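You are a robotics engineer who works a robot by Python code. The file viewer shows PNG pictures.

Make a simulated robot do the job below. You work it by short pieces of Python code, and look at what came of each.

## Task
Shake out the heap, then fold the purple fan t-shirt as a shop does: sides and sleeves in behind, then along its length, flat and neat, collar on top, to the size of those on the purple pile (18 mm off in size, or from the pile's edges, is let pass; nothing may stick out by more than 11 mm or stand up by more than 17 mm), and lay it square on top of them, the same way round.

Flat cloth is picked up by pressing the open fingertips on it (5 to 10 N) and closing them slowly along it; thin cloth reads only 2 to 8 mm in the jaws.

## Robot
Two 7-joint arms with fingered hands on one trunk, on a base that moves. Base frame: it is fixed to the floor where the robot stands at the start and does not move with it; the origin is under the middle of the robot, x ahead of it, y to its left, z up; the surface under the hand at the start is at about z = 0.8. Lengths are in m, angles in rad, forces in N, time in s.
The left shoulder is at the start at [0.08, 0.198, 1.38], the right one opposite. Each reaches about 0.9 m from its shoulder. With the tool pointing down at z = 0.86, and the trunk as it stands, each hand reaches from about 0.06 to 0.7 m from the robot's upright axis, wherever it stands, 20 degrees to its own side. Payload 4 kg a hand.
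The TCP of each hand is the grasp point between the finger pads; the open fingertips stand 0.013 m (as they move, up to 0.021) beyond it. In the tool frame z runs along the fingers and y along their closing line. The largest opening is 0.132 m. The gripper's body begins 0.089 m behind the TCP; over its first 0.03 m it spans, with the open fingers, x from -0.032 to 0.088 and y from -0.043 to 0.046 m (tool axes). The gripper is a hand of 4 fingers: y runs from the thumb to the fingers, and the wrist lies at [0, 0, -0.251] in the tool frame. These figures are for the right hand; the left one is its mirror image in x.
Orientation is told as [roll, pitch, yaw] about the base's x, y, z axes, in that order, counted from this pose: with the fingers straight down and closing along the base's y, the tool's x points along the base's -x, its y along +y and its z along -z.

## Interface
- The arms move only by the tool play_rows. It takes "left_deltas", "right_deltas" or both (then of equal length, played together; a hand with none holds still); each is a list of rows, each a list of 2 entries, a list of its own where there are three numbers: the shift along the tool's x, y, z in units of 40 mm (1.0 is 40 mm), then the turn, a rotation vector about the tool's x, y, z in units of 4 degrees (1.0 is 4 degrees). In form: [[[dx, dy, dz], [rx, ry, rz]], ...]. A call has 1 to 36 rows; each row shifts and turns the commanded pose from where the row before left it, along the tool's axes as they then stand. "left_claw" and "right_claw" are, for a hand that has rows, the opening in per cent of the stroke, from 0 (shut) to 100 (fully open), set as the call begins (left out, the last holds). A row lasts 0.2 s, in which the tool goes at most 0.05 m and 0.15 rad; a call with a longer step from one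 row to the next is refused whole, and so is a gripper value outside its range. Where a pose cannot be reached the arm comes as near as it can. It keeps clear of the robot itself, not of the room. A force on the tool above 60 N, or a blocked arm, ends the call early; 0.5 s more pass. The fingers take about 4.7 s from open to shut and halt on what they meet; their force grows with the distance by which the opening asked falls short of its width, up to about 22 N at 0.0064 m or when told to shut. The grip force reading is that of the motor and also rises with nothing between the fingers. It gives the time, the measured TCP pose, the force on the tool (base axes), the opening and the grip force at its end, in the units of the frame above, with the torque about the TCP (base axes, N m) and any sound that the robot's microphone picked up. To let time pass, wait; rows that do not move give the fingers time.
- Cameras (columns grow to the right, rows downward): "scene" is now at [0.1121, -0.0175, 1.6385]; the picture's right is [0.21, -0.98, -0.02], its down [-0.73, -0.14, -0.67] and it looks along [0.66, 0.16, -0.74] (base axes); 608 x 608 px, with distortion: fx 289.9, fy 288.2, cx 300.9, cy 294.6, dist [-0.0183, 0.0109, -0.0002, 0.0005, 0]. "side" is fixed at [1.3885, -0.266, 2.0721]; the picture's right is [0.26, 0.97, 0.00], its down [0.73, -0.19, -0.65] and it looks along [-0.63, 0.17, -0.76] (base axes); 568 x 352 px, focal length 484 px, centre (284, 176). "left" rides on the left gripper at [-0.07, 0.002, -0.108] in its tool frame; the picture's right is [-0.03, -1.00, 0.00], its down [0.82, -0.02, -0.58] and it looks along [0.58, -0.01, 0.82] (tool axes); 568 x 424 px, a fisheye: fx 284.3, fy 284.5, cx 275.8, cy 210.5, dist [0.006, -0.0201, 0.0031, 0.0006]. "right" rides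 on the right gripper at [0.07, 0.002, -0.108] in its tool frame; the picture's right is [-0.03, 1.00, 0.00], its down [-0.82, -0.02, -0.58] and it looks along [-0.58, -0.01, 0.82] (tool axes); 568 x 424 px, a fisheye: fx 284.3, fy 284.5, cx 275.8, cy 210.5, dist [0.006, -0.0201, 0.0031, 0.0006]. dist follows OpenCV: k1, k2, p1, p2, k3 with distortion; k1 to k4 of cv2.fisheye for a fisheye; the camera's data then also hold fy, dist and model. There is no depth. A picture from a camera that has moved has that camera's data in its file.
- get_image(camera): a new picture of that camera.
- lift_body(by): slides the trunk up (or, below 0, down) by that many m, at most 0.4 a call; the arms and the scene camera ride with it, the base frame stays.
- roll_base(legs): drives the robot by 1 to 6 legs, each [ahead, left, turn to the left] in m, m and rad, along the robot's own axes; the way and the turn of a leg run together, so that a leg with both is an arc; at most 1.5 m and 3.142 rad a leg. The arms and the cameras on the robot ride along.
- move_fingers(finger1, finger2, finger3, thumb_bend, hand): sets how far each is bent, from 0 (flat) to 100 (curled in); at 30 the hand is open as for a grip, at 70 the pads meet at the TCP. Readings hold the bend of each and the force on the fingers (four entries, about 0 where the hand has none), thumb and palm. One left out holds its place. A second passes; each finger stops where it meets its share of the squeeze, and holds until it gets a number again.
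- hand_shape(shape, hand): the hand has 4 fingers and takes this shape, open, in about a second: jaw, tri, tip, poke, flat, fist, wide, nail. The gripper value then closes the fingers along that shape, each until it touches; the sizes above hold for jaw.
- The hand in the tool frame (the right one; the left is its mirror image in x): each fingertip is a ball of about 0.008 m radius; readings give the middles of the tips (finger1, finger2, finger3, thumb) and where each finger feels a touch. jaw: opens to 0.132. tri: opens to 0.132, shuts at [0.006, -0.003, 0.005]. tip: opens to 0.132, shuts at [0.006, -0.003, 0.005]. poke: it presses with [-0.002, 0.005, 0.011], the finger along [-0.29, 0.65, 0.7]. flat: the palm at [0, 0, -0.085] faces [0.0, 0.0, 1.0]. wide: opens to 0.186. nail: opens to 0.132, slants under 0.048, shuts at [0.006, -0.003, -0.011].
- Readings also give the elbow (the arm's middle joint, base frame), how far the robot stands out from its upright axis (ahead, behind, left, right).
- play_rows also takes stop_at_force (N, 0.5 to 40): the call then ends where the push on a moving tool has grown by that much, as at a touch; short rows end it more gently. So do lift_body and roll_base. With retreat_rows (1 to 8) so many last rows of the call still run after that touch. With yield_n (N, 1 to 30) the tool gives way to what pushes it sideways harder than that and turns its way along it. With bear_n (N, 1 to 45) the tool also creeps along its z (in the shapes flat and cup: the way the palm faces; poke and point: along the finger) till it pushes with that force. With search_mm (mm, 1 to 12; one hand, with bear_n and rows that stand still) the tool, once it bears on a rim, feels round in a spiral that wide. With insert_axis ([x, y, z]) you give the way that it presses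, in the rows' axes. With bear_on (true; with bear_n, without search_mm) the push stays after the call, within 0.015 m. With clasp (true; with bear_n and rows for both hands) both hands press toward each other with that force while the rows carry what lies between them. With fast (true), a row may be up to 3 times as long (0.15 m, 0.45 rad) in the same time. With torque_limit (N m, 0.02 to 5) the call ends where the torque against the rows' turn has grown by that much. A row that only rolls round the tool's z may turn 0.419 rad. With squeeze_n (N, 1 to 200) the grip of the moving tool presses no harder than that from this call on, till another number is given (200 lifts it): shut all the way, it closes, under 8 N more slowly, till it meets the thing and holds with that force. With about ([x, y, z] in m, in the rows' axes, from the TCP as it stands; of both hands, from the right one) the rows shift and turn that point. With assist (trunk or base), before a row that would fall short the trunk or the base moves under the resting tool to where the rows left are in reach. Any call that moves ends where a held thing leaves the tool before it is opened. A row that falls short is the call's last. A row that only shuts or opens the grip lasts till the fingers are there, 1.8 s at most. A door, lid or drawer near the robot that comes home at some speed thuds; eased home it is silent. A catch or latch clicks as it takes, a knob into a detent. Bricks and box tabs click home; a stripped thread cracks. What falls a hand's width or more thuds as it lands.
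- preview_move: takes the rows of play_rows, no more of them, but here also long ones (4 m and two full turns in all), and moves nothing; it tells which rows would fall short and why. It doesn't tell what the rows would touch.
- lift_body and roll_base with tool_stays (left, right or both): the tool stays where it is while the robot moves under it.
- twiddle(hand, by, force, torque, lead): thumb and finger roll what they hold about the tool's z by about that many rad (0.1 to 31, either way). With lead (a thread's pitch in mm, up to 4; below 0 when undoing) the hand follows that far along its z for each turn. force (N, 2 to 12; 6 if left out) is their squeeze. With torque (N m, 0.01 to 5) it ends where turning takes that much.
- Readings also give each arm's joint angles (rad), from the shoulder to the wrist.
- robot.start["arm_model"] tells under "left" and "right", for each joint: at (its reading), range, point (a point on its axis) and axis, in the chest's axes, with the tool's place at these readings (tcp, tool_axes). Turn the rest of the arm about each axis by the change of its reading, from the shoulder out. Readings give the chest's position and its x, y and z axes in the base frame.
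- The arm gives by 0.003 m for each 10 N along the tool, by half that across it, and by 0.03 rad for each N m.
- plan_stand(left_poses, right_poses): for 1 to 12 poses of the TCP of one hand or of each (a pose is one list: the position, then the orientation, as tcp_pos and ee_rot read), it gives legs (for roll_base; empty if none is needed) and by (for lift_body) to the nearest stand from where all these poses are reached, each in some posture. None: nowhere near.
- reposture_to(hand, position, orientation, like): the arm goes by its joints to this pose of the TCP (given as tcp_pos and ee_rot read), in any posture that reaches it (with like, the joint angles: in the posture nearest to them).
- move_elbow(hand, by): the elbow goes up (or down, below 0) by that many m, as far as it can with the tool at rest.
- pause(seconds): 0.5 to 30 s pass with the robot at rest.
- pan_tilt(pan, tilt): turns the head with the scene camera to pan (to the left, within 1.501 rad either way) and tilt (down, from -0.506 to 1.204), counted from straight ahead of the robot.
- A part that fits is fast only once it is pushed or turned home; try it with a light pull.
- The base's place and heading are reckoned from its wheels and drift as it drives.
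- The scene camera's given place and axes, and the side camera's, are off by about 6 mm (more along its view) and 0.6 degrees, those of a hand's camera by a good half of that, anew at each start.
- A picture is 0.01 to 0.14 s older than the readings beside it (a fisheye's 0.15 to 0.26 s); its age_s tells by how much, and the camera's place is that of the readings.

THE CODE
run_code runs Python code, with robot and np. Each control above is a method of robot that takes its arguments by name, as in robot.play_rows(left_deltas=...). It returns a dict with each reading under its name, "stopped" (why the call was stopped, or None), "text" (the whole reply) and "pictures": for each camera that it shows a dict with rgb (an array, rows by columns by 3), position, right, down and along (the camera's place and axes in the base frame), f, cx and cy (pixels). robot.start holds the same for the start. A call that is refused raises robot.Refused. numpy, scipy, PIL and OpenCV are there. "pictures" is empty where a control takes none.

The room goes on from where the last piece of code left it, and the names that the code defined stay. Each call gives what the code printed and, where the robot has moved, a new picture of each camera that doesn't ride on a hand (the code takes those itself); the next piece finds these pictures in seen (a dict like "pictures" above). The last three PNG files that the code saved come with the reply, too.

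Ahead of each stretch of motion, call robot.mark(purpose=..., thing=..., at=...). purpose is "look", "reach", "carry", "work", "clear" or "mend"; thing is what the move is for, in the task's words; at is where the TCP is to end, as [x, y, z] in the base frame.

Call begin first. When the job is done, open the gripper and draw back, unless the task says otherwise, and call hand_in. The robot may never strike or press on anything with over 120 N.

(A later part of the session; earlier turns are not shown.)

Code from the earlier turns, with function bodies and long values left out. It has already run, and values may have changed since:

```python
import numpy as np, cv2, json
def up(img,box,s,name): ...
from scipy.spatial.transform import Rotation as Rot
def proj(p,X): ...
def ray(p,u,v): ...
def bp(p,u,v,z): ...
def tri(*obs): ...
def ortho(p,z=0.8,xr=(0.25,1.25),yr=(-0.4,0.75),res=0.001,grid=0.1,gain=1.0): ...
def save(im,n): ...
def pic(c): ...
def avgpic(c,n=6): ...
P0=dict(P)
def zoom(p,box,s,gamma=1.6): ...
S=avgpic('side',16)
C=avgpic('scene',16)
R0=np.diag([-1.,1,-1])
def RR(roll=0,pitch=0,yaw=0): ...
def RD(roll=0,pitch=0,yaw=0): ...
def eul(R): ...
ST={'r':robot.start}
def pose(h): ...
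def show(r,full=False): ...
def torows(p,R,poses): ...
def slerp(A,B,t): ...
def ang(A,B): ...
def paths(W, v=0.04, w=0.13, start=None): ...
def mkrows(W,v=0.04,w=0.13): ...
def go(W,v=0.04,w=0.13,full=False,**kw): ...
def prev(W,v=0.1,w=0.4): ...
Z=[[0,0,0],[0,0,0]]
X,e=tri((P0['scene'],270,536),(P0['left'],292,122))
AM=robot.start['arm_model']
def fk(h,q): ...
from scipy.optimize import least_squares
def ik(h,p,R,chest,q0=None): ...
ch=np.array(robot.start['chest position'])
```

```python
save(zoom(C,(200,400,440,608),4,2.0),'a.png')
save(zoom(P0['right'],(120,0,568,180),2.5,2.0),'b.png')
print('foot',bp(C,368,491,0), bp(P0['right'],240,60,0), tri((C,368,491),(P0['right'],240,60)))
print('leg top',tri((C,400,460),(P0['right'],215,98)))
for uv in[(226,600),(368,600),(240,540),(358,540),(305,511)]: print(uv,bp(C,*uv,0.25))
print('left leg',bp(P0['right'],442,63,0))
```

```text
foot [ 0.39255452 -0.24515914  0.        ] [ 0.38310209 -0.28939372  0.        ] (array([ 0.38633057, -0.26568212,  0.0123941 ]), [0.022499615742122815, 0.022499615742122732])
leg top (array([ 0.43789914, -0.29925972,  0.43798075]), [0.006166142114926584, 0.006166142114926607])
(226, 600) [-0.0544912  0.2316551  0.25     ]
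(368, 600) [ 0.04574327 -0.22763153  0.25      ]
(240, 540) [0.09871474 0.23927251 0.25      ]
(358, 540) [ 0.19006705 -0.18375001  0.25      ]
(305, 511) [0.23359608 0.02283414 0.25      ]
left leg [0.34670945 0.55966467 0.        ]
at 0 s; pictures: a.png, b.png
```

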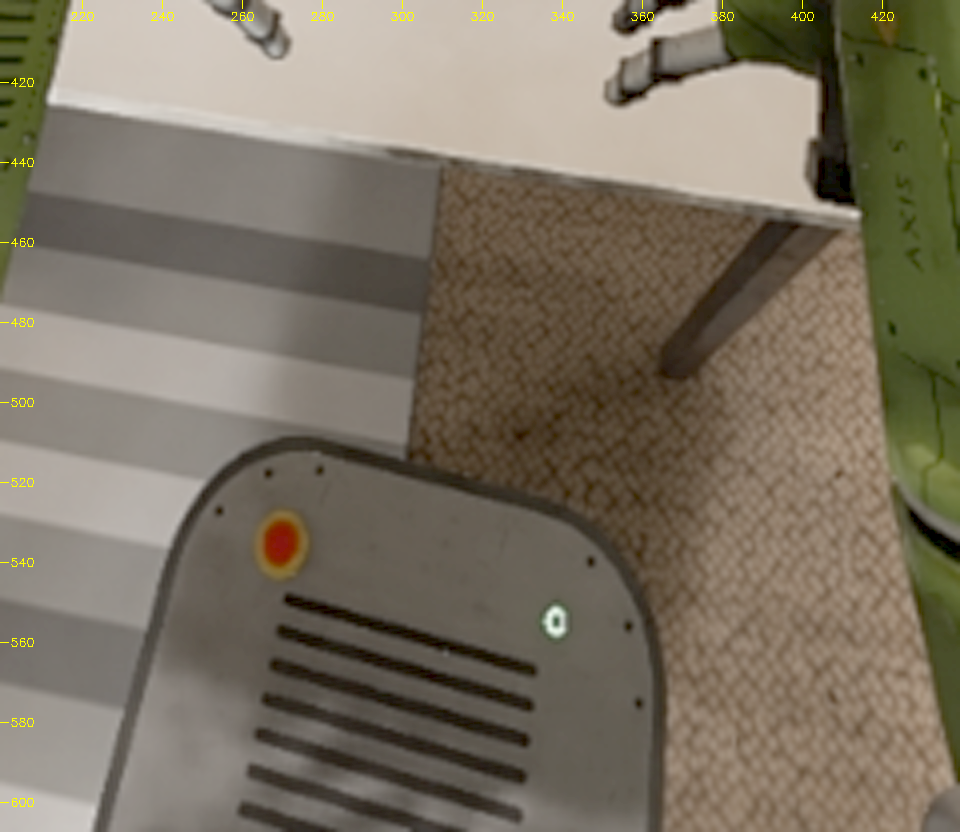

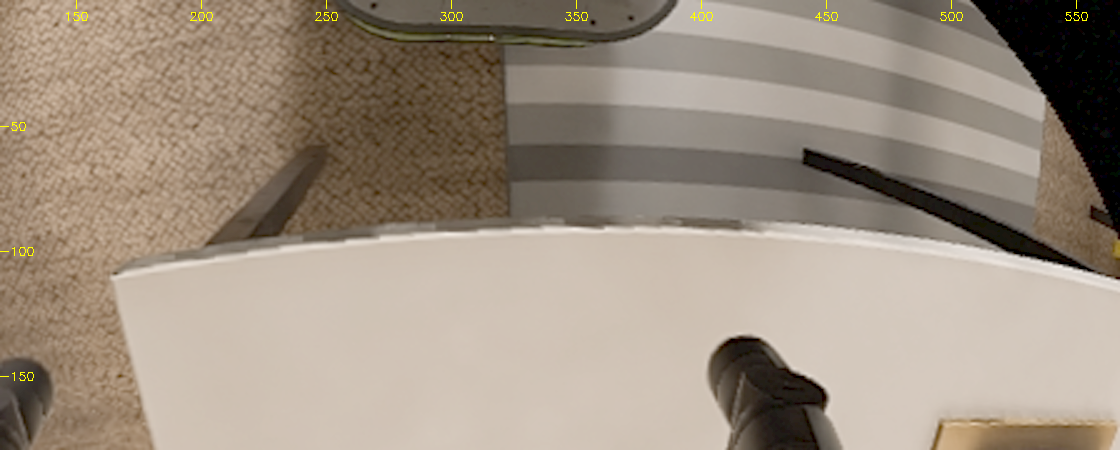

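```python
robot.mark(purpose="reach",thing="the heap (purple fan t-shirt)",at=[0.525,-0.10,1.03])
r=show(robot.roll_base(legs=[[0.17,0.05,0.0]]),True)
P={c:avgpic(c) for c in ['scene','side','left','right']}
save(zoom(P['right'],(150,60,568,360),2.6,1.8),'a.png')
save(zoom(P['left'],(0,0,568,424),1.8,1.5),'b.png')
```

```text
t 2.2 stopped None
  left [0.5135, 0.2286, 1.0313] [0.0, -0.5, 0.2] F [0.0, -0.5, 0.4] w 0.1319 g 0.0 ff [0.0, 0.0, 0.1, 0.0, 0.1, 0.0] q [0.021, -1.094, 1.637, 1.473, 2.032, 2.681, -2.712]
  right [0.5259, -0.0995, 1.0303] [0.2, -0.3, 0.1] F [1.1, 0.4, -0.1] w 0.1319 g 0.1 ff [0.0, 0.0, 0.0, 0.0, 0.1, 0.0] q [-0.258, -0.934, 1.588, 1.414, 1.805, 2.882, 0.504]
t: 2.2
left_tcp_pos: [0.5135, 0.2286, 1.0313]
left_ee_rot: [0.0, -0.009, 0.003]
left_ft_force: [0.0, -0.5, 0.4]
left_wrist_torque: [-0.07, -0.14, -0.01]
left_gripper_width: 0.1319
left_gripper_force: 0.0
left_shape: jaw
left_bend: [30.0, 30.0, 30.0, 30.0]
left_finger forces: [0.0, 0.0, 0.1, 0.0, 0.1, 0.0]
left_fingertips: [[-0.0182, 0.0735, 0.0055], [0.0175, 0.0741, 0.0049], [0.018, -0.0741, 0.0052], [-0.018, -0.0738, 0.0055]]
left_joint angles: [0.021, -1.094, 1.637, 1.473, 2.032, 2.681, -2.712]
left_elbow: [0.218, 0.249, 1.178]
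right_tcp_pos: [0.5259, -0.0995, 1.0303]
right_ee_rot: [0.004, -0.005, 0.002]
right_ft_force: [1.1, 0.4, -0.1]
right_wrist_torque: [-0.1, 0.08, 0.14]
right_gripper_width: 0.1319
right_gripper_force: 0.1
right_shape: jaw
right_bend: [30.0, 30.0, 30.0, 30.0]
right_finger forces: [0.0, 0.0, 0.0, 0.0, 0.1, 0.0]
right_fingertips: [[0.0178, 0.074, 0.0046], [-0.0176, 0.0741, 0.0051], [-0.018, -0.0737, 0.0055], [0.0178, -0.0744, 0.0048]]
right_joint angles: [-0.258, -0.934, 1.588, 1.414, 1.805, 2.882, 0.504]
right_elbow: [0.246, -0.147, 1.169]
trunk travel left (down, up): [-0.789, 0.051]
robot x, y, heading: [0.1688, 0.057, 0.002]
stands out: [0.44, 0.28, 0.27, 0.32]
chest position: [0.1726, 0.0227, 1.3825]
chest axes: [[1.0, 0.0016, -0.0018], [-0.0015, 0.9998, 0.021], [0.0018, -0.021, 0.9998]]
head pan, tilt: [0.213, 0.836]
at 2 s; pictures: scene, side, a.png, b.png
```

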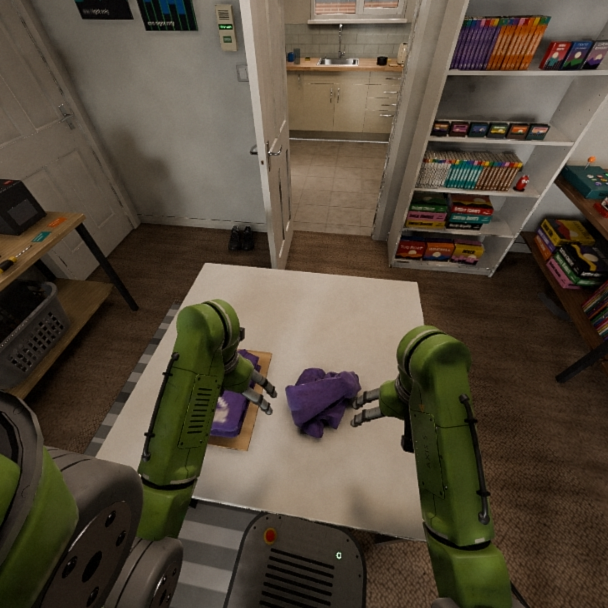

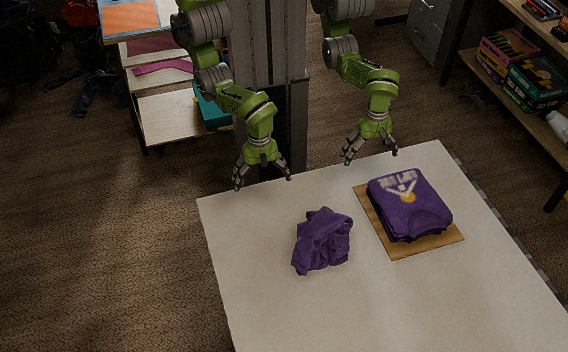

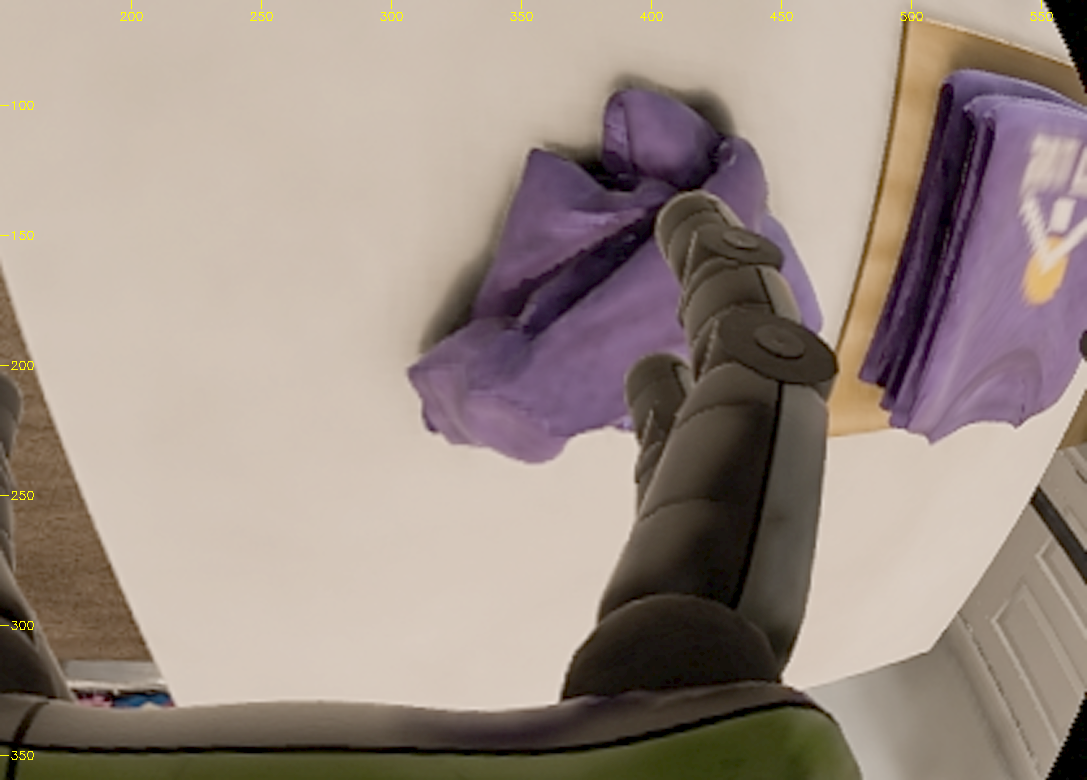

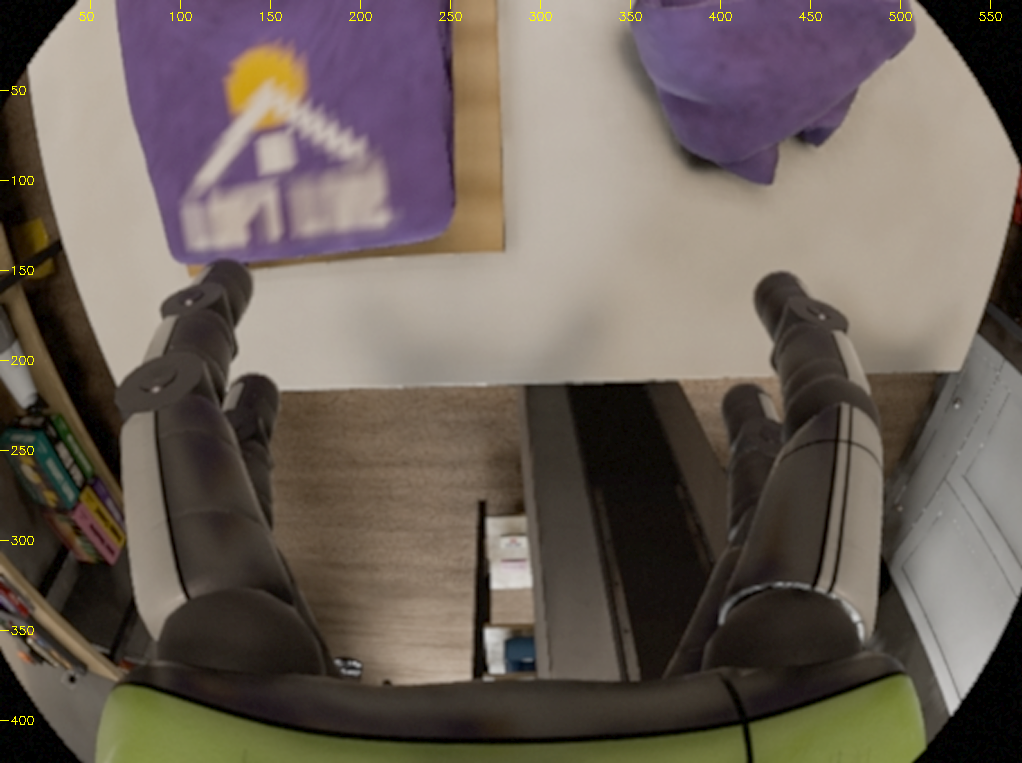

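```python
P1=dict(P)
save(zoom(P['scene'],(275,355,375,445),10,1.9),'a.png')
save(zoom(P['right'],(295,80,475,250),6,1.7),'b.png')
save(np.hstack([ortho(P['scene'],xr=(0.28,1.2),res=0.0015),ortho(P['side'],xr=(0.28,1.2),res=0.0015)]),'c.png')
```

```text
at 2 s; pictures: a.png, b.png, c.png
```

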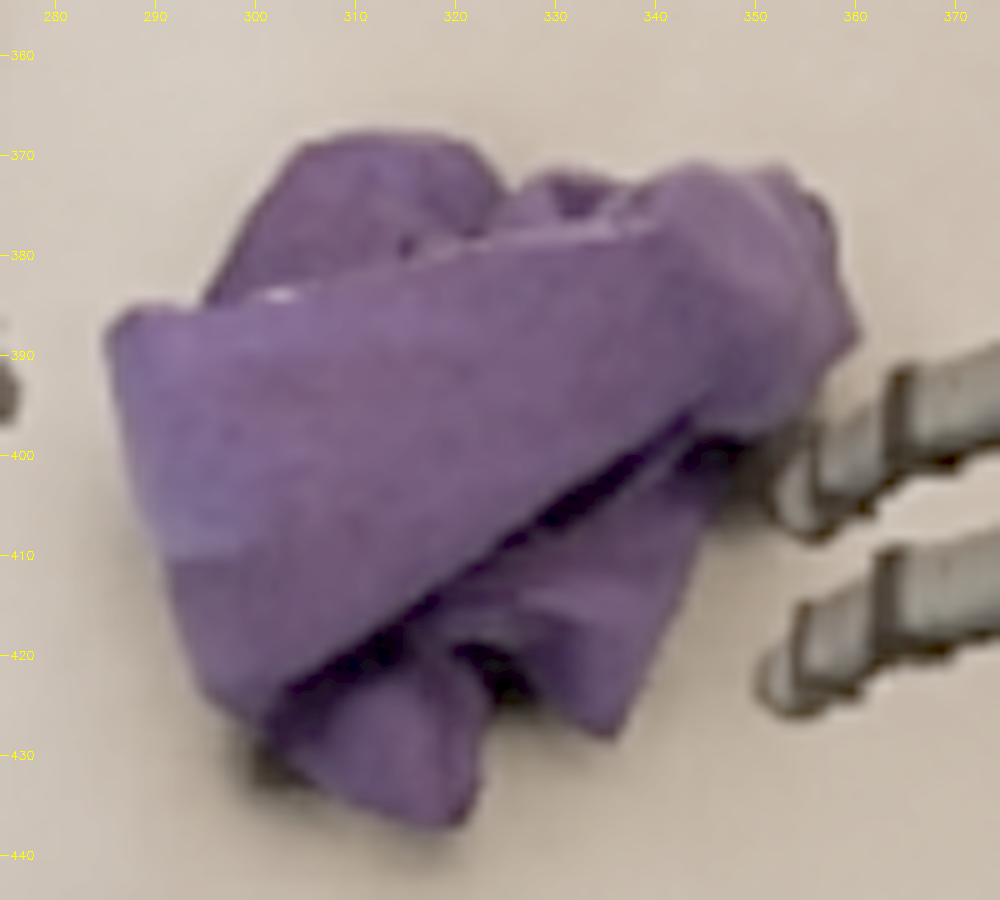

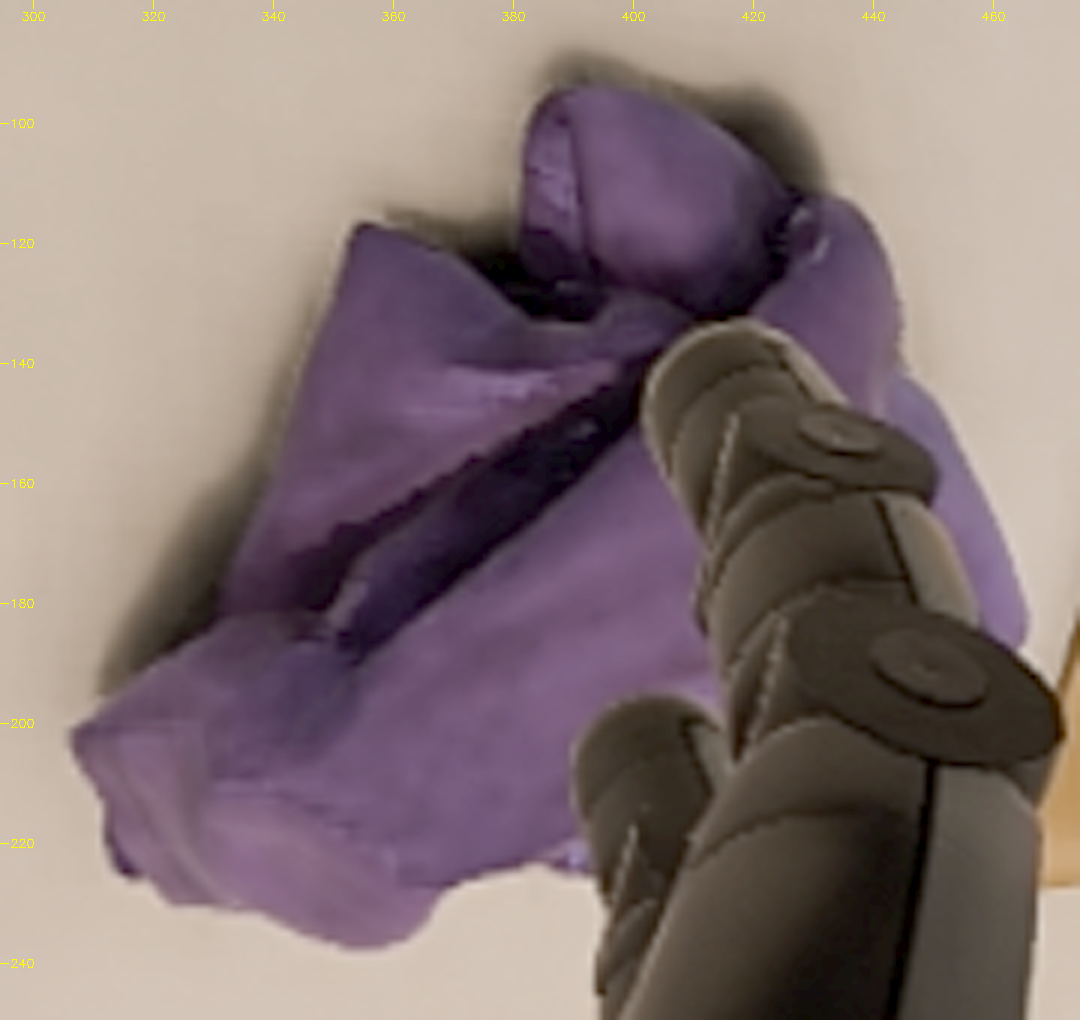

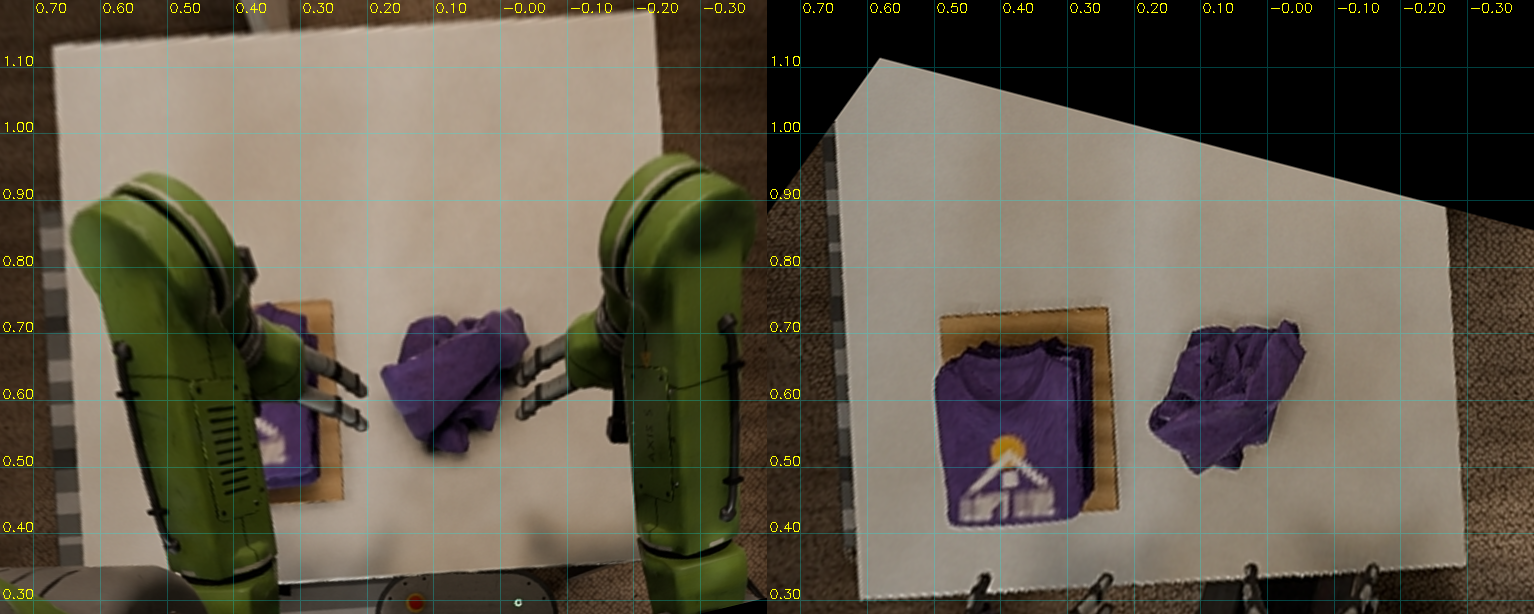

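```python
def crops(items,half=12,s=8,cols=7,gamma=1.7):
    tiles=[]
    for name,p,(u,v) in items:
        u0,v0=int(round(u)),int(round(v)); img=cv2.copyMakeBorder(p['rgb'],60,60,60,60,cv2.BORDER_CONSTANT)
        t=cv2.resize(img[v0-half+60:v0+half+61,u0-half+60:u0+half+61],None,fx=s,fy=s,interpolation=cv2.INTER_CUBIC)
        t=(255*(t/255.)**(1/gamma)).astype(np.uint8).copy(); c=int((half+.5)*s)
        cv2.drawMarker(t,(int(c+(u-u0)*s),int(c+(v-v0)*s)),(255,0,0),0,9,1)
        cv2.putText(t,'%s %d,%d'%(name,u0,v0),(2,12),0,0.42,(0,255,255),1); t[-1]=255;t[:,-1]=255
        tiles.append(t)
    while len(tiles)%cols: tiles.append(np.zeros_like(tiles[0]))
    return np.vstack([np.hstack(tiles[i:i+cols]) for i in range(0,len(tiles),cols)])
OB=[('T1',0,'side',196,199),('T2',0,'side',438,140),('B1',0,'side',352,187),('B2',0,'side',391,260),('B3',0,'side',464,239),
('T2',0,'scene',111,406),('T3',0,'scene',404,254),('T4',0,'scene',210,239),('B2',0,'scene',271,311),
('T1',0,'right',165,111),('B1',0,'right',496,168),('B4',0,'left',59,44),
('T2',1,'scene',95,458),('T3',1,'scene',417,282),('T4',1,'scene',204,263),('B2',1,'scene',271,352),('B1',1,'scene',248,450),
('B1',1,'right',498,66),('T4',1,'right',508,310),('B1',1,'left',280,139),('B4',1,'left',104,153),('T1',1,'left',534,206)]
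PP={0:P0,1:P1}
save(crops([(n+' '+c+str(k),PP[k][c],(u,v)) for n,k,c,u,v in OB]),'a.png')
RS={0:robot.start,1:ST['r']}
def tips(r,h):
    R=RR(*r[h+'_ee_rot']); return np.array(r[h+'_tcp_pos'])+np.array(r[h+'_fingertips'])@R.T
it=[]
for k in(0,1):
  for c in('scene','side'):
    for h in('left','right'):
      for i,X in enumerate(tips(RS[k],h)):
        if c=='scene' and ((h=='left' and i<2) or (h=='right' and i>=2)): continue
        it.append(('%s%d %s%d'%(h[0],i,c[:2],k),PP[k][c],proj(PP[k][c],X)))
save(crops(it),'b.png')
```

```text
at 2 s; pictures: a.png, b.png
```

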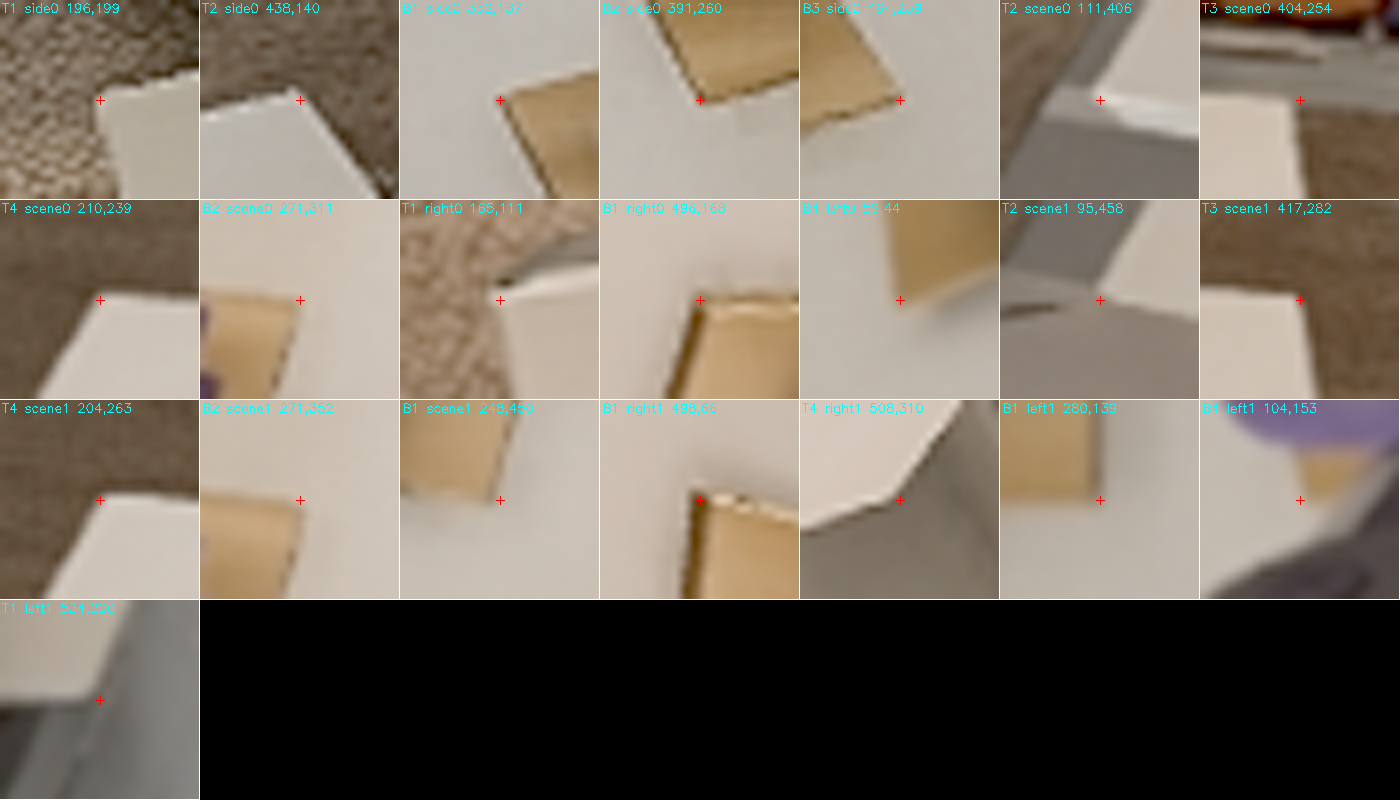

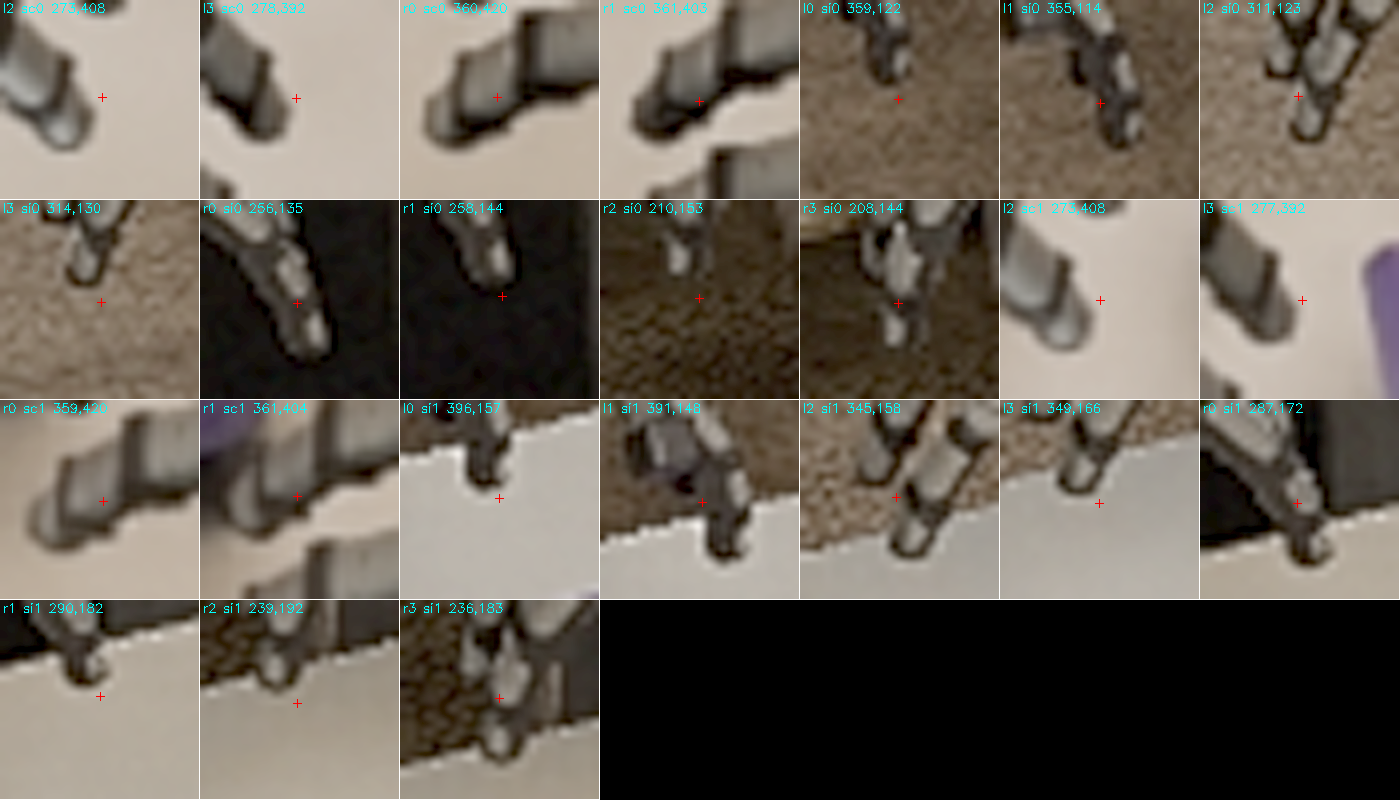

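```python
OB=[('T1',0,'side',195.5,198.3),('T2',0,'side',437.6,138.7),('B1',0,'side',351.9,186.5),('B2',0,'side',391.2,260.4),('B3',0,'side',464.1,238.8),
('T2',0,'scene',109.8,405),('T3',0,'scene',402.8,253.9),('T4',0,'scene',210.2,238.2),('B2',0,'scene',270.9,310.8),
('T1',0,'right',164.4,110.7),('B1',0,'right',496.4,168.2),('B4',0,'left',58.6,45.2),
('T3',1,'scene',416.9,281.2),('T4',1,'scene',204.2,262.1),('B2',1,'scene',271.4,352.7),('B1',1,'scene',247,450.5),
('B1',1,'right',498.4,65.1),('T4',1,'right',507.5,309.6),('B1',1,'left',279.7,139.4),('B4',1,'left',104.6,153.5),('T1',1,'left',533.5,205.8)]
FO=[('left',2,0,'scene',268.5,411.2),('left',3,0,'scene',273.4,394.5),('right',0,0,'scene',353.8,423.1),('right',1,0,'scene',355.6,405.1),
('left',0,0,'side',357.5,117.8),('left',3,0,'side',312.1,126),('right',1,0,'side',256.9,139.8),('right',2,0,'side',208.1,148.3),
('left',2,1,'scene',268.5,411.2),('left',3,1,'scene',273.3,394.5),('right',0,1,'scene',353.4,423.1),
('left',0,1,'side',394.4,153.3),('left',3,1,'side',346.5,162.8),('right',1,1,'side',288.3,177.9),('right',2,1,'side',236.1,188.3)]
CAMS=['scene','side','left','right']
def corr(p,e):
    q=dict(p); M=np.array([p['right'],p['down'],p['along']]).T
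    U,_,Vt=np.linalg.svd(M); M=U@Vt
    q['position']=p['position']+M@e[:3]; M=M@Rot.from_rotvec(e[3:6]).as_matrix()
    q['right'],q['down'],q['along']=M.T; return q
def rect(cx,cy,th,dx,dy,z):
    c,s=np.cos(th),np.sin(th); return [np.array([cx+c*a*dx/2-s*b*dy/2,cy+s*a*dx/2+c*b*dy/2,z]) for a,b in[(-1,-1),(-1,1),(1,-1),(1,1)]]
def unpack(x):
    E={c:x[6*i:6*i+6] for i,c in enumerate(CAMS)}
    T=rect(*x[24:30]);B=rect(*x[30:35],x[29]+0.003)
    pts=dict(T1=T[0],T2=T[1],T3=T[2],T4=T[3],B1=B[0],B4=B[1],B2=B[2],B3=B[3]); return E,pts,x[35:38]
def dr(X,d,inv=False):
    Q=Rot.from_rotvec([0,0,d[2]]).as_matrix(); t=np.array([d[0],d[1],0])
    return Q.T@(X-t) if inv else Q@X+t
def resid(x):
    E,pts,d=unpack(x); o=[]
    for n,k,c,u,v in OB:
        X=pts[n]
        if k==0 and c!='side': X=dr(X,d)
        o+=list((proj(corr(PP[k][c],E[c]),X)-[u,v])/0.6)
    for h,i,k,c,u,v in FO:
        X=tips(RS[k],h)[i]
        if k==0 and c=='side': X=dr(X,d,True)
        o+=list((proj(corr(PP[k][c],E[c]),X)-[u,v])/0.8)
    for c in CAMS:
        s=0.55 if c in('left','right') else 1
        o+=list(E[c][:3]/(np.array([.005,.005,.008])*s))+list(E[c][3:]/(0.009*s))
    o+=list(d/[0.004,0.004,0.005])+[(x[29]-ZT)/ZS]
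    return np.array(o)
ZT,ZS=0.8,0.004
x0=np.r_[np.zeros(24),0.74,0.18,0.057,0.82,0.9,0.8,0.59,0.36,0.057,0.3,0.25,0,0,0]
s=least_squares(resid,x0,loss='soft_l1'); XC=s.x; E,PTS,d=unpack(XC)
np.set_printoptions(precision=4,suppress=True,linewidth=160)
print(E);print(XC[24:]);print(PTS);print((s.fun*0.6).round(1))
_pic=lambda c: robot.get_image(camera=c)['pictures'][c]
def rawavg(c,n=6):
    ps=[_pic(c) for _ in range(n)]; p=dict(ps[0]); p['rgb']=np.mean([q['rgb'] for q in ps],0).round().astype(np.uint8); return p
def cam(c,n=6):
    p=rawavg(c,n); q=corr(p,E[c]); q['raw']=p; return q
Q={c:corr(P1[c],E[c]) for c in CAMS}
print(tri((Q['scene'],360.3,388.3),(Q['right'],306.3,203),(Q['side'],290.8,264)))
print(tri((Q['scene'],335.7,428.6),(Q['right'],354,116.5)))
for uv in[(354,189),(380,169),(401,152)]:
    best=min([(tri((Q['right'],*uv),(Q['scene'],*(np.array([344,396])*(1-t)+t*np.array([303,423.5])))),t) for t in np.linspace(-.2,1,61)],key=lambda a:a[0][1][0]); print(best)
```

```text
{'scene': array([ 0.006 , -0.0069,  0.0003, -0.0016,  0.0068, -0.0013]), 'side': array([ 0.0004,  0.0005, -0.0013, -0.0079,  0.0043, -0.0043]), 'left': array([-0.0006, -0.0002,  0.0014,  0.0005, -0.0026,  0.0002]), 'right': array([ 0.0005,  0.0043, -0.0078, -0.009 ,  0.0045,  0.0029])}
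[ 0.7565  0.1837  0.0598  0.8231  0.9059  0.8017  0.5992  0.3576  0.0594  0.2992  0.2496 -0.     -0.0006 -0.0022]
{'T1': array([ 0.3727, -0.2931,  0.8017]), 'T2': array([0.3186, 0.6112, 0.8017]), 'T3': array([ 1.1944, -0.2439,  0.8017]), 'T4': array([1.1403, 0.6604, 0.8017]), 'B1': array([0.4573, 0.2241, 0.8047]), 'B4': array([0.4424, 0.4733, 0.8047]), 'B2': array([0.756 , 0.2418, 0.8047]), 'B3': array([0.7411, 0.491 , 0.8047])}
[-0.1  0.   0.1 -0.2 -0.2  0.1  0.2  0.1  0.1  0.   0.3  0.   0.1 -0.1 -0.4 -0.3  0.1  0.5 -0.   0.   0.3  0.  -0.1 -0.1 -0.2  0.5  0.1 -0.1  0.1  0.1 -0.
  0.1 -0.1  0.   0.   0.2 -0.  -0.1  0.1  0.1 -0.1  0.1 -0.1 -0.5 -0.5 -0.1  0.6 -0.5  0.3  0.5 -0.2  0.2  0.4  0.2 -0.1 -0.3  0.2  0.2 -0.3 -0.3 -0.6  0.1
  0.7 -0.1 -0.5  0.   0.1 -0.1 -0.4 -0.2  0.3 -0.1  0.7 -0.8  0.  -0.1  0.5 -0.1  0.   0.1 -0.1 -0.5  0.3 -0.3 -0.1 -0.   0.2  0.1 -0.3  0.   0.1  0.9 -1.1
 -1.1  0.5  0.3 -0.  -0.1 -0.3  0.3]
(array([ 0.6916, -0.0543,  0.8048]), [0.0005205721598424916, 0.001426955046764386, 0.0011555206285506034])
(array([0.561 , 0.003 , 0.8021]), [0.00030405155405781325, 0.00030405155405794954])
((array([ 0.6306, -0.006 ,  0.8662]), [0.00010477347037890466, 0.00010477347037883795]), np.float64(0.0))
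((array([0.6021, 0.0219, 0.8685]), [0.00015702429208913006, 0.0001570242920889462]), np.float64(0.27999999999999997))
((array([0.5796, 0.0449, 0.8681]), [0.0003670114382681995, 0.0003670114382683351]), np.float64(0.52))
at 2 s; pictures: none, as the robot has not moved
```

```python
Rg=RD(-45,0,135); G=np.array([0.623,0.032,0.868]); pre=G-0.10*Rg[:,2]
print(Rg,pre)
W={'right':[(pre,Rg)]}
r=prev(W)
print(ik('right',G,Rg,np.array(ST['r']['chest position']),[0,-0.9,1.5,1.4,1.8,2.0,-1.8]))
r=prev({'right':[(pre,Rg),(G,Rg),(G+[0,0,0.15],Rg),([0.66,-0.05,1.42],RD(-70,0,100))]})
```

```text
[[ 0.7071 -0.5     0.5   ]
 [-0.7071 -0.5     0.5   ]
 [ 0.     -0.7071 -0.7071]] [ 0.573  -0.018   0.9387]
right hand would fall short: row 6, 7 (row 6: joint 5 at its end (1 is at the shoulder); short by 0.011 m and 0.209 rad; another posture of the arm reaches the last pose; with assist the robot looks for a place from which the rows are in reach)
right fingertips at the last pose, as now bent (base frame): [[0.55, -0.064, 0.883], [0.524, -0.038, 0.883], [0.598, 0.036, 0.988], [0.623, 0.011, 0.988]]
(array([-0.4259, -0.1488, -0.2116,  2.1336,  2.8623,  1.2956, -0.6719]), np.float64(0.040568645943979985))
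right hand would fall short: row 6, 7, 8, 9, 10 (row 6: joint 5 at its end (1 is at the shoulder); short by 0.011 m and 0.209 rad; another posture of the arm reaches the last pose; with assist the robot looks for a place from which the rows are in reach)
right fingertips at the last pose, as now bent (base frame): [[0.64, -0.069, 1.349], [0.634, -0.033, 1.349], [0.683, -0.024, 1.489], [0.689, -0.06, 1.489]]
at 2 s; pictures: scene, side
```

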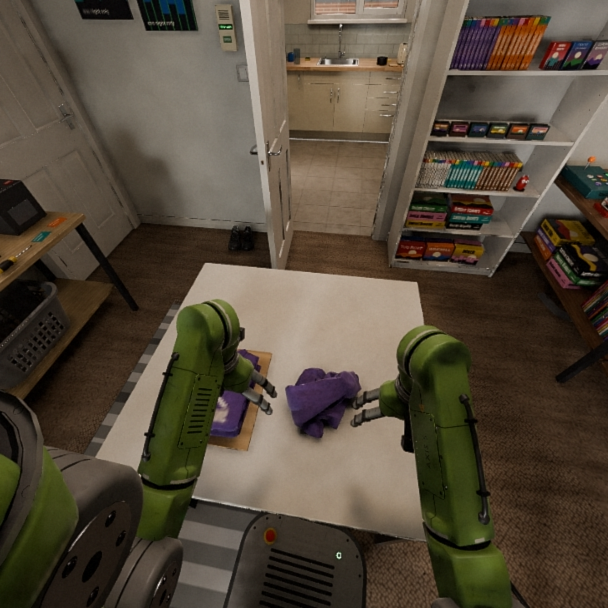

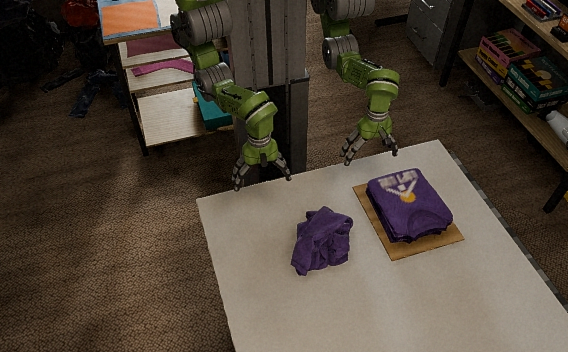

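```python
def chest(): return np.array(ST['r']['chest position'])
def track(h,W,dz=0,q0=None,start=None,pr=True,v=0.04):
    q=np.array(ST['r'][h+'_joint angles'] if q0 is None else q0); worst=0
    cur=start or pose(h)
    for w in W:
        for p,R in paths({h:[w]},v,0.15,{h:cur})[h]:
            q,e=ik(h,p,R,chest()+[0,0,dz],q); worst=max(worst,e)
        cur=(p,R)
        if pr: print('  ',p,q.round(2),round(worst,4))
    return q,worst
for roll,yaw in[(-45,135),(-35,135),(-25,135),(-35,120),(-45,115),(-45,90),(45,-45),(0,135)]:
    Rg=RD(roll,0,yaw); print(roll,yaw); track('right',[(G-0.1*Rg[:,2],Rg),(G,Rg)])
rng=np.random.default_rng(0)
Rg=RD(-45,0,135)
for i in range(25):
    rg=np.array(AM['right']['range']); q,e=ik('right',G,Rg,chest(),rng.uniform(rg[:,0],rg[:,1]))
    if e<0.002: print(q.round(2))
```

```text
-45 135
   [ 0.573  -0.018   0.9387] [-0.23 -0.25 -0.21  2.48  2.86  1.7  -1.  ] 0.0373
   [0.623 0.032 0.868] [-0.43 -0.15 -0.21  2.13  2.86  1.3  -0.67] 0.0406
-35 135
   [ 0.5824 -0.0086  0.9499] [-0.16 -0.15 -0.21  2.44  2.86  1.9  -1.15] 0.0029
   [0.623 0.032 0.868] [-0.34 -0.05 -0.21  2.1   2.86  1.57 -0.89] 0.0167
-25 135
   [0.5931 0.0021 0.9586] [-0.27 -0.72  1.06  1.61  2.74  1.9  -1.09] 0.0
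   [0.623 0.032 0.868] [-0.33 -0.49  0.79  1.43  2.86  1.6  -0.94] 0.0
-35 120
   [0.5733 0.0033 0.9499] [-0.37 -0.72  0.64  2.    2.77  1.58 -0.61] 0.0
   [0.623 0.032 0.868] [-0.4  -0.5   0.53  1.68  2.85  1.31 -0.5 ] 0.0
-45 115
   [0.5589 0.0021 0.9387] [-0.46 -0.57  0.06  2.34  2.79  1.22 -0.31] 0.0
   [0.623 0.032 0.868] [-0.45 -0.32 -0.02  2.01  2.85  1.04 -0.26] 0.0
-45 90
   [0.5523 0.032  0.9387] [-0.96 -0.66  0.53  1.95  2.02  1.62  0.47] 0.0
   [0.623 0.032 0.868] [-0.74 -0.47  0.44  1.67  2.22  1.27  0.52] 0.0
45 -45
   [ 0.573  -0.018   0.9387] [-0.23 -0.25 -0.21  2.48  2.86  1.7   2.14] 0.0373
   [0.623 0.032 0.868] [-0.43 -0.15 -0.21  2.13  2.86  1.3   2.47] 0.0406
0 135
   [0.623 0.032 0.968] [-0.45 -0.4   1.61  0.53  2.38  2.18 -1.1 ] 0.0
   [0.623 0.032 0.868] [-0.45 -0.33  1.34  0.54  2.54  1.88 -0.94] 0.0
[-0.21 -0.84  1.08  1.22 -2.86  0.99 -1.08]
[-0.21 -0.84  1.08  1.22 -2.86  0.99 -1.08]
[-0.21 -0.51  0.45  1.69  0.8  -1.16  2.75]
[-0.21 -1.08  1.66  0.66 -2.66  0.76 -1.2 ]
[-0.21 -0.82  1.05  1.24  0.8  -1.    2.6 ]
[-0.21 -1.07  1.62  0.7   0.87 -0.78  2.36]
at 2 s; pictures: none, as the robot has not moved
```

```python
Rg=RD(-38,0,116); pre=G-0.09*Rg[:,2]
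robot.mark(purpose="reach",thing="purple fan t-shirt (shoulder edge on top of the heap)",at=G.tolist())
r=go({'right':[(pre,Rg)]},right_claw=45)
print(r['right_fingertips'])
p=cam('right'); 
def draw(p,pts,box=None,s=2,gamma=1.6,base=None):
    box=box or (0,0,p['rgb'].shape[1],p['rgb'].shape[0]); im=zoom(p,box,s,gamma)
    for i,X in enumerate(pts):
        u,v=proj(p,X); c=(int((u-box[0]+.5)*s),int((v-box[1]+.5)*s)); cv2.drawMarker(im,c,(255,0,0),0,10,1); cv2.putText(im,str(i),(c[0]+4,c[1]-4),0,0.45,(255,255,0),1)
    return im
save(draw(p,[G,[0.6306,-0.006,0.8662],[0.6021,0.0219,0.8685],[0.5796,0.0449,0.8681]]),'a.png')
```

```text
t 6.7 stopped None
  left [0.5109, 0.2275, 1.0324] [0.0, -0.5, 0.2] F [-0.8, 0.3, -0.3] w 0.1319 g 0.0 ff [0.0, 0.0, 0.1, 0.1, 0.0, 0.1] q [0.019, -1.1, 1.637, 1.478, 2.032, 2.683, -2.712]
  right [0.5719, 0.0092, 0.9385] [-38.4, 0.1, 115.9] F [-4.1, -2.9, 0.2] w 0.0594 g 0.1 ff [0.0, 0.1, 0.0, 0.1, 0.0, 0.0] q [-0.55, -0.782, 0.723, 1.89, 2.663, 1.389, -0.297]
[[0.0179, 0.0382, 0.0055], [-0.0176, 0.0385, 0.0048], [-0.0172, -0.0377, 0.005], [0.0182, -0.0382, 0.005]]
at 7 s; pictures: scene, side, a.png
```

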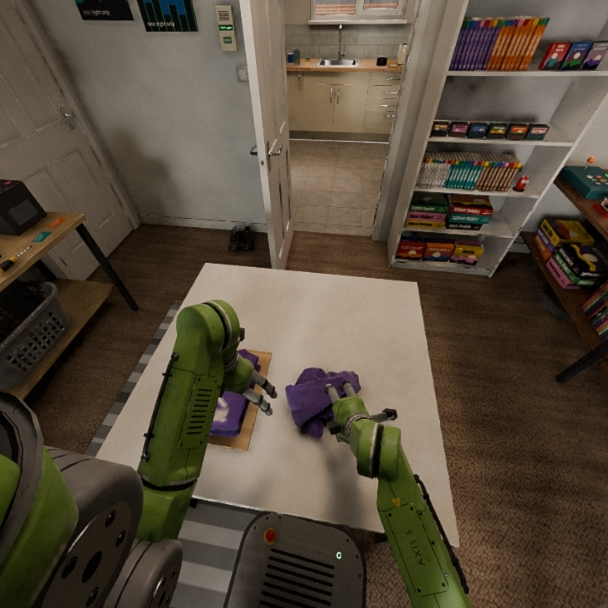

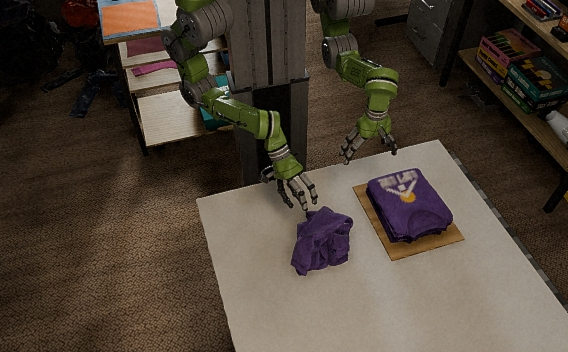

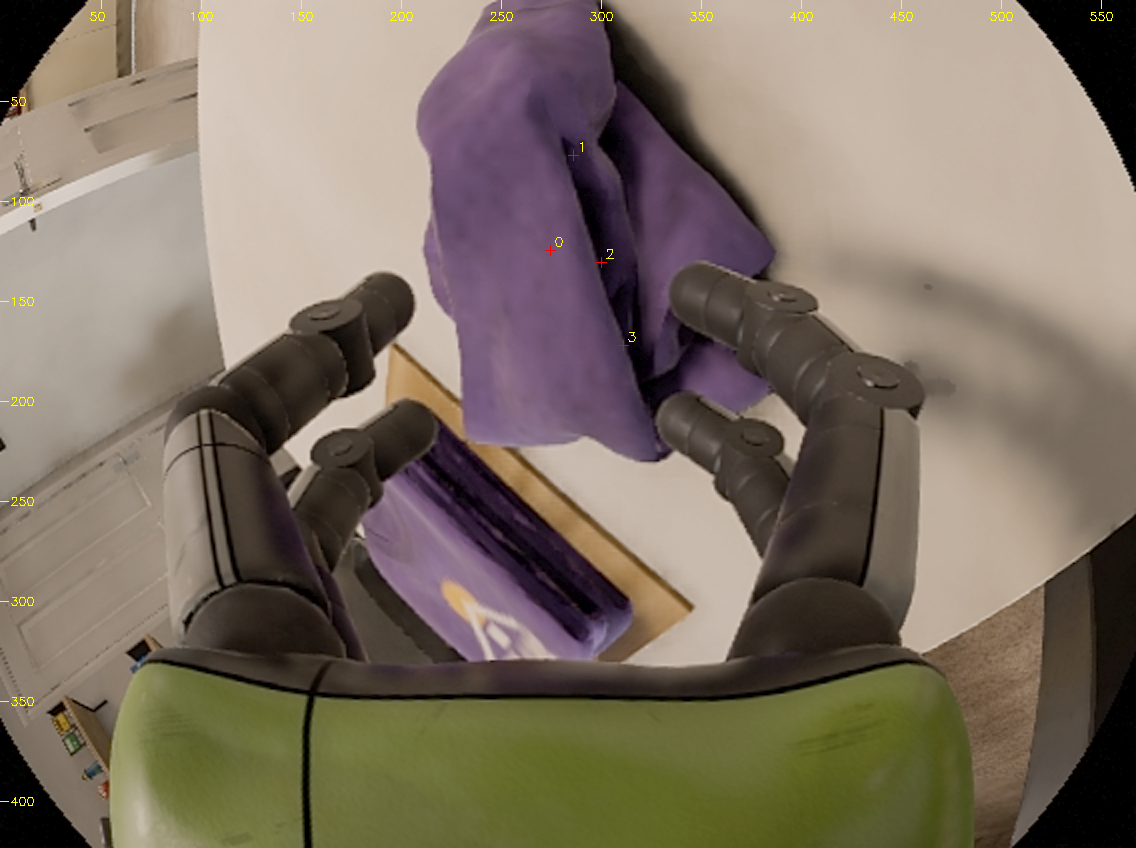

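```python
G2=G+[-0.002,-0.002,-0.004]
r=go({'right':[(G2,Rg)]},v=0.025)
save(draw(cam('right',2),[]),'a.png')
r=show(robot.play_rows(right_deltas=[Z]*2,right_claw=0))
print(r['text'][-900:])
save(draw(cam('right',2),[]),'b.png')
```

```text
t 8.0 stopped None
  left [0.5114, 0.2284, 1.032] [0.0, -0.5, 0.2] F [-1.5, 0.1, -0.5] w 0.1319 g 0.0 ff [0.1, 0.0, 0.0, 0.0, 0.0, 0.0] q [0.021, -1.1, 1.637, 1.478, 2.032, 2.681, -2.714]
  right [0.6211, 0.0294, 0.8638] [-38.1, -0.1, 115.9] F [-5.7, -4.3, 1.1] w 0.0594 g 0.1 ff [0.0, 0.1, 0.0, 0.1, 0.0, 0.0] q [-0.51, -0.541, 0.588, 1.611, 2.759, 1.18, -0.255]
t 11.0 stopped None
  left [0.5111, 0.2282, 1.0321] [0.0, -0.5, 0.2] F [-1.6, 1.0, 0.9] w 0.1319 g 0.0 ff [0.0, 0.1, 0.0, 0.1, 0.0, 0.0] q [0.021, -1.1, 1.637, 1.478, 2.032, 2.683, -2.714]
  right [0.6205, 0.0294, 0.8642] [-38.1, -0.1, 116.0] F [-5.1, -4.5, 0.9] w 0.0 g 21.7 ff [0.1, 0.1, 0.0, 0.0, 0.1, 0.1] q [-0.511, -0.543, 0.588, 1.613, 2.759, 1.18, -0.255]
8642]
right_ee_rot: [-0.665, -0.002, 2.025]
right_ft_force: [-5.1, -4.5, 0.9]
right_mean force: [-5.33, -4.44, 0.8]
right_wrist_torque: [0.34, -0.87, 0.29]
right_gripper_width: 0.0
right_gripper_force: 21.7
right_shape: jaw
right_bend: [68.0, 68.0, 69.0, 70.0]
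right_finger forces: [0.1, 0.1, 0.0, 0.0, 0.1, 0.1]
right_fingertips: [[0.0179, 0.0103, 0.0072], [-0.0182, 0.0093, 0.0065], [-0.0181, -0.009, 0.0062], [0.0175, -0.0068, 0.0071]]
right_joint angles: [-0.511, -0.543, 0.588, 1.613, 2.759, 1.18, -0.255]
right_elbow: [0.213, -0.167, 1.07]
right joints allow a turn about the tool's z of: [3.316, -2.618]
trunk travel left (down, up): [-0.789, 0.051]
robot x, y, heading: [0.1686, 0.057, 0.002]
stands out: [0.48, 0.28, 0.27, 0.34]
chest position: [0.1709, 0.0223, 1.3825]
chest axes: [[1.0, 0.0014, -0.0007], [-0.0014, 0.9998, 0.0213], [0.0007, -0.0213, 0.9998]]
head pan, tilt: [0.213, 0.836]
at 11 s; pictures: scene, side, a.png, b.png
```

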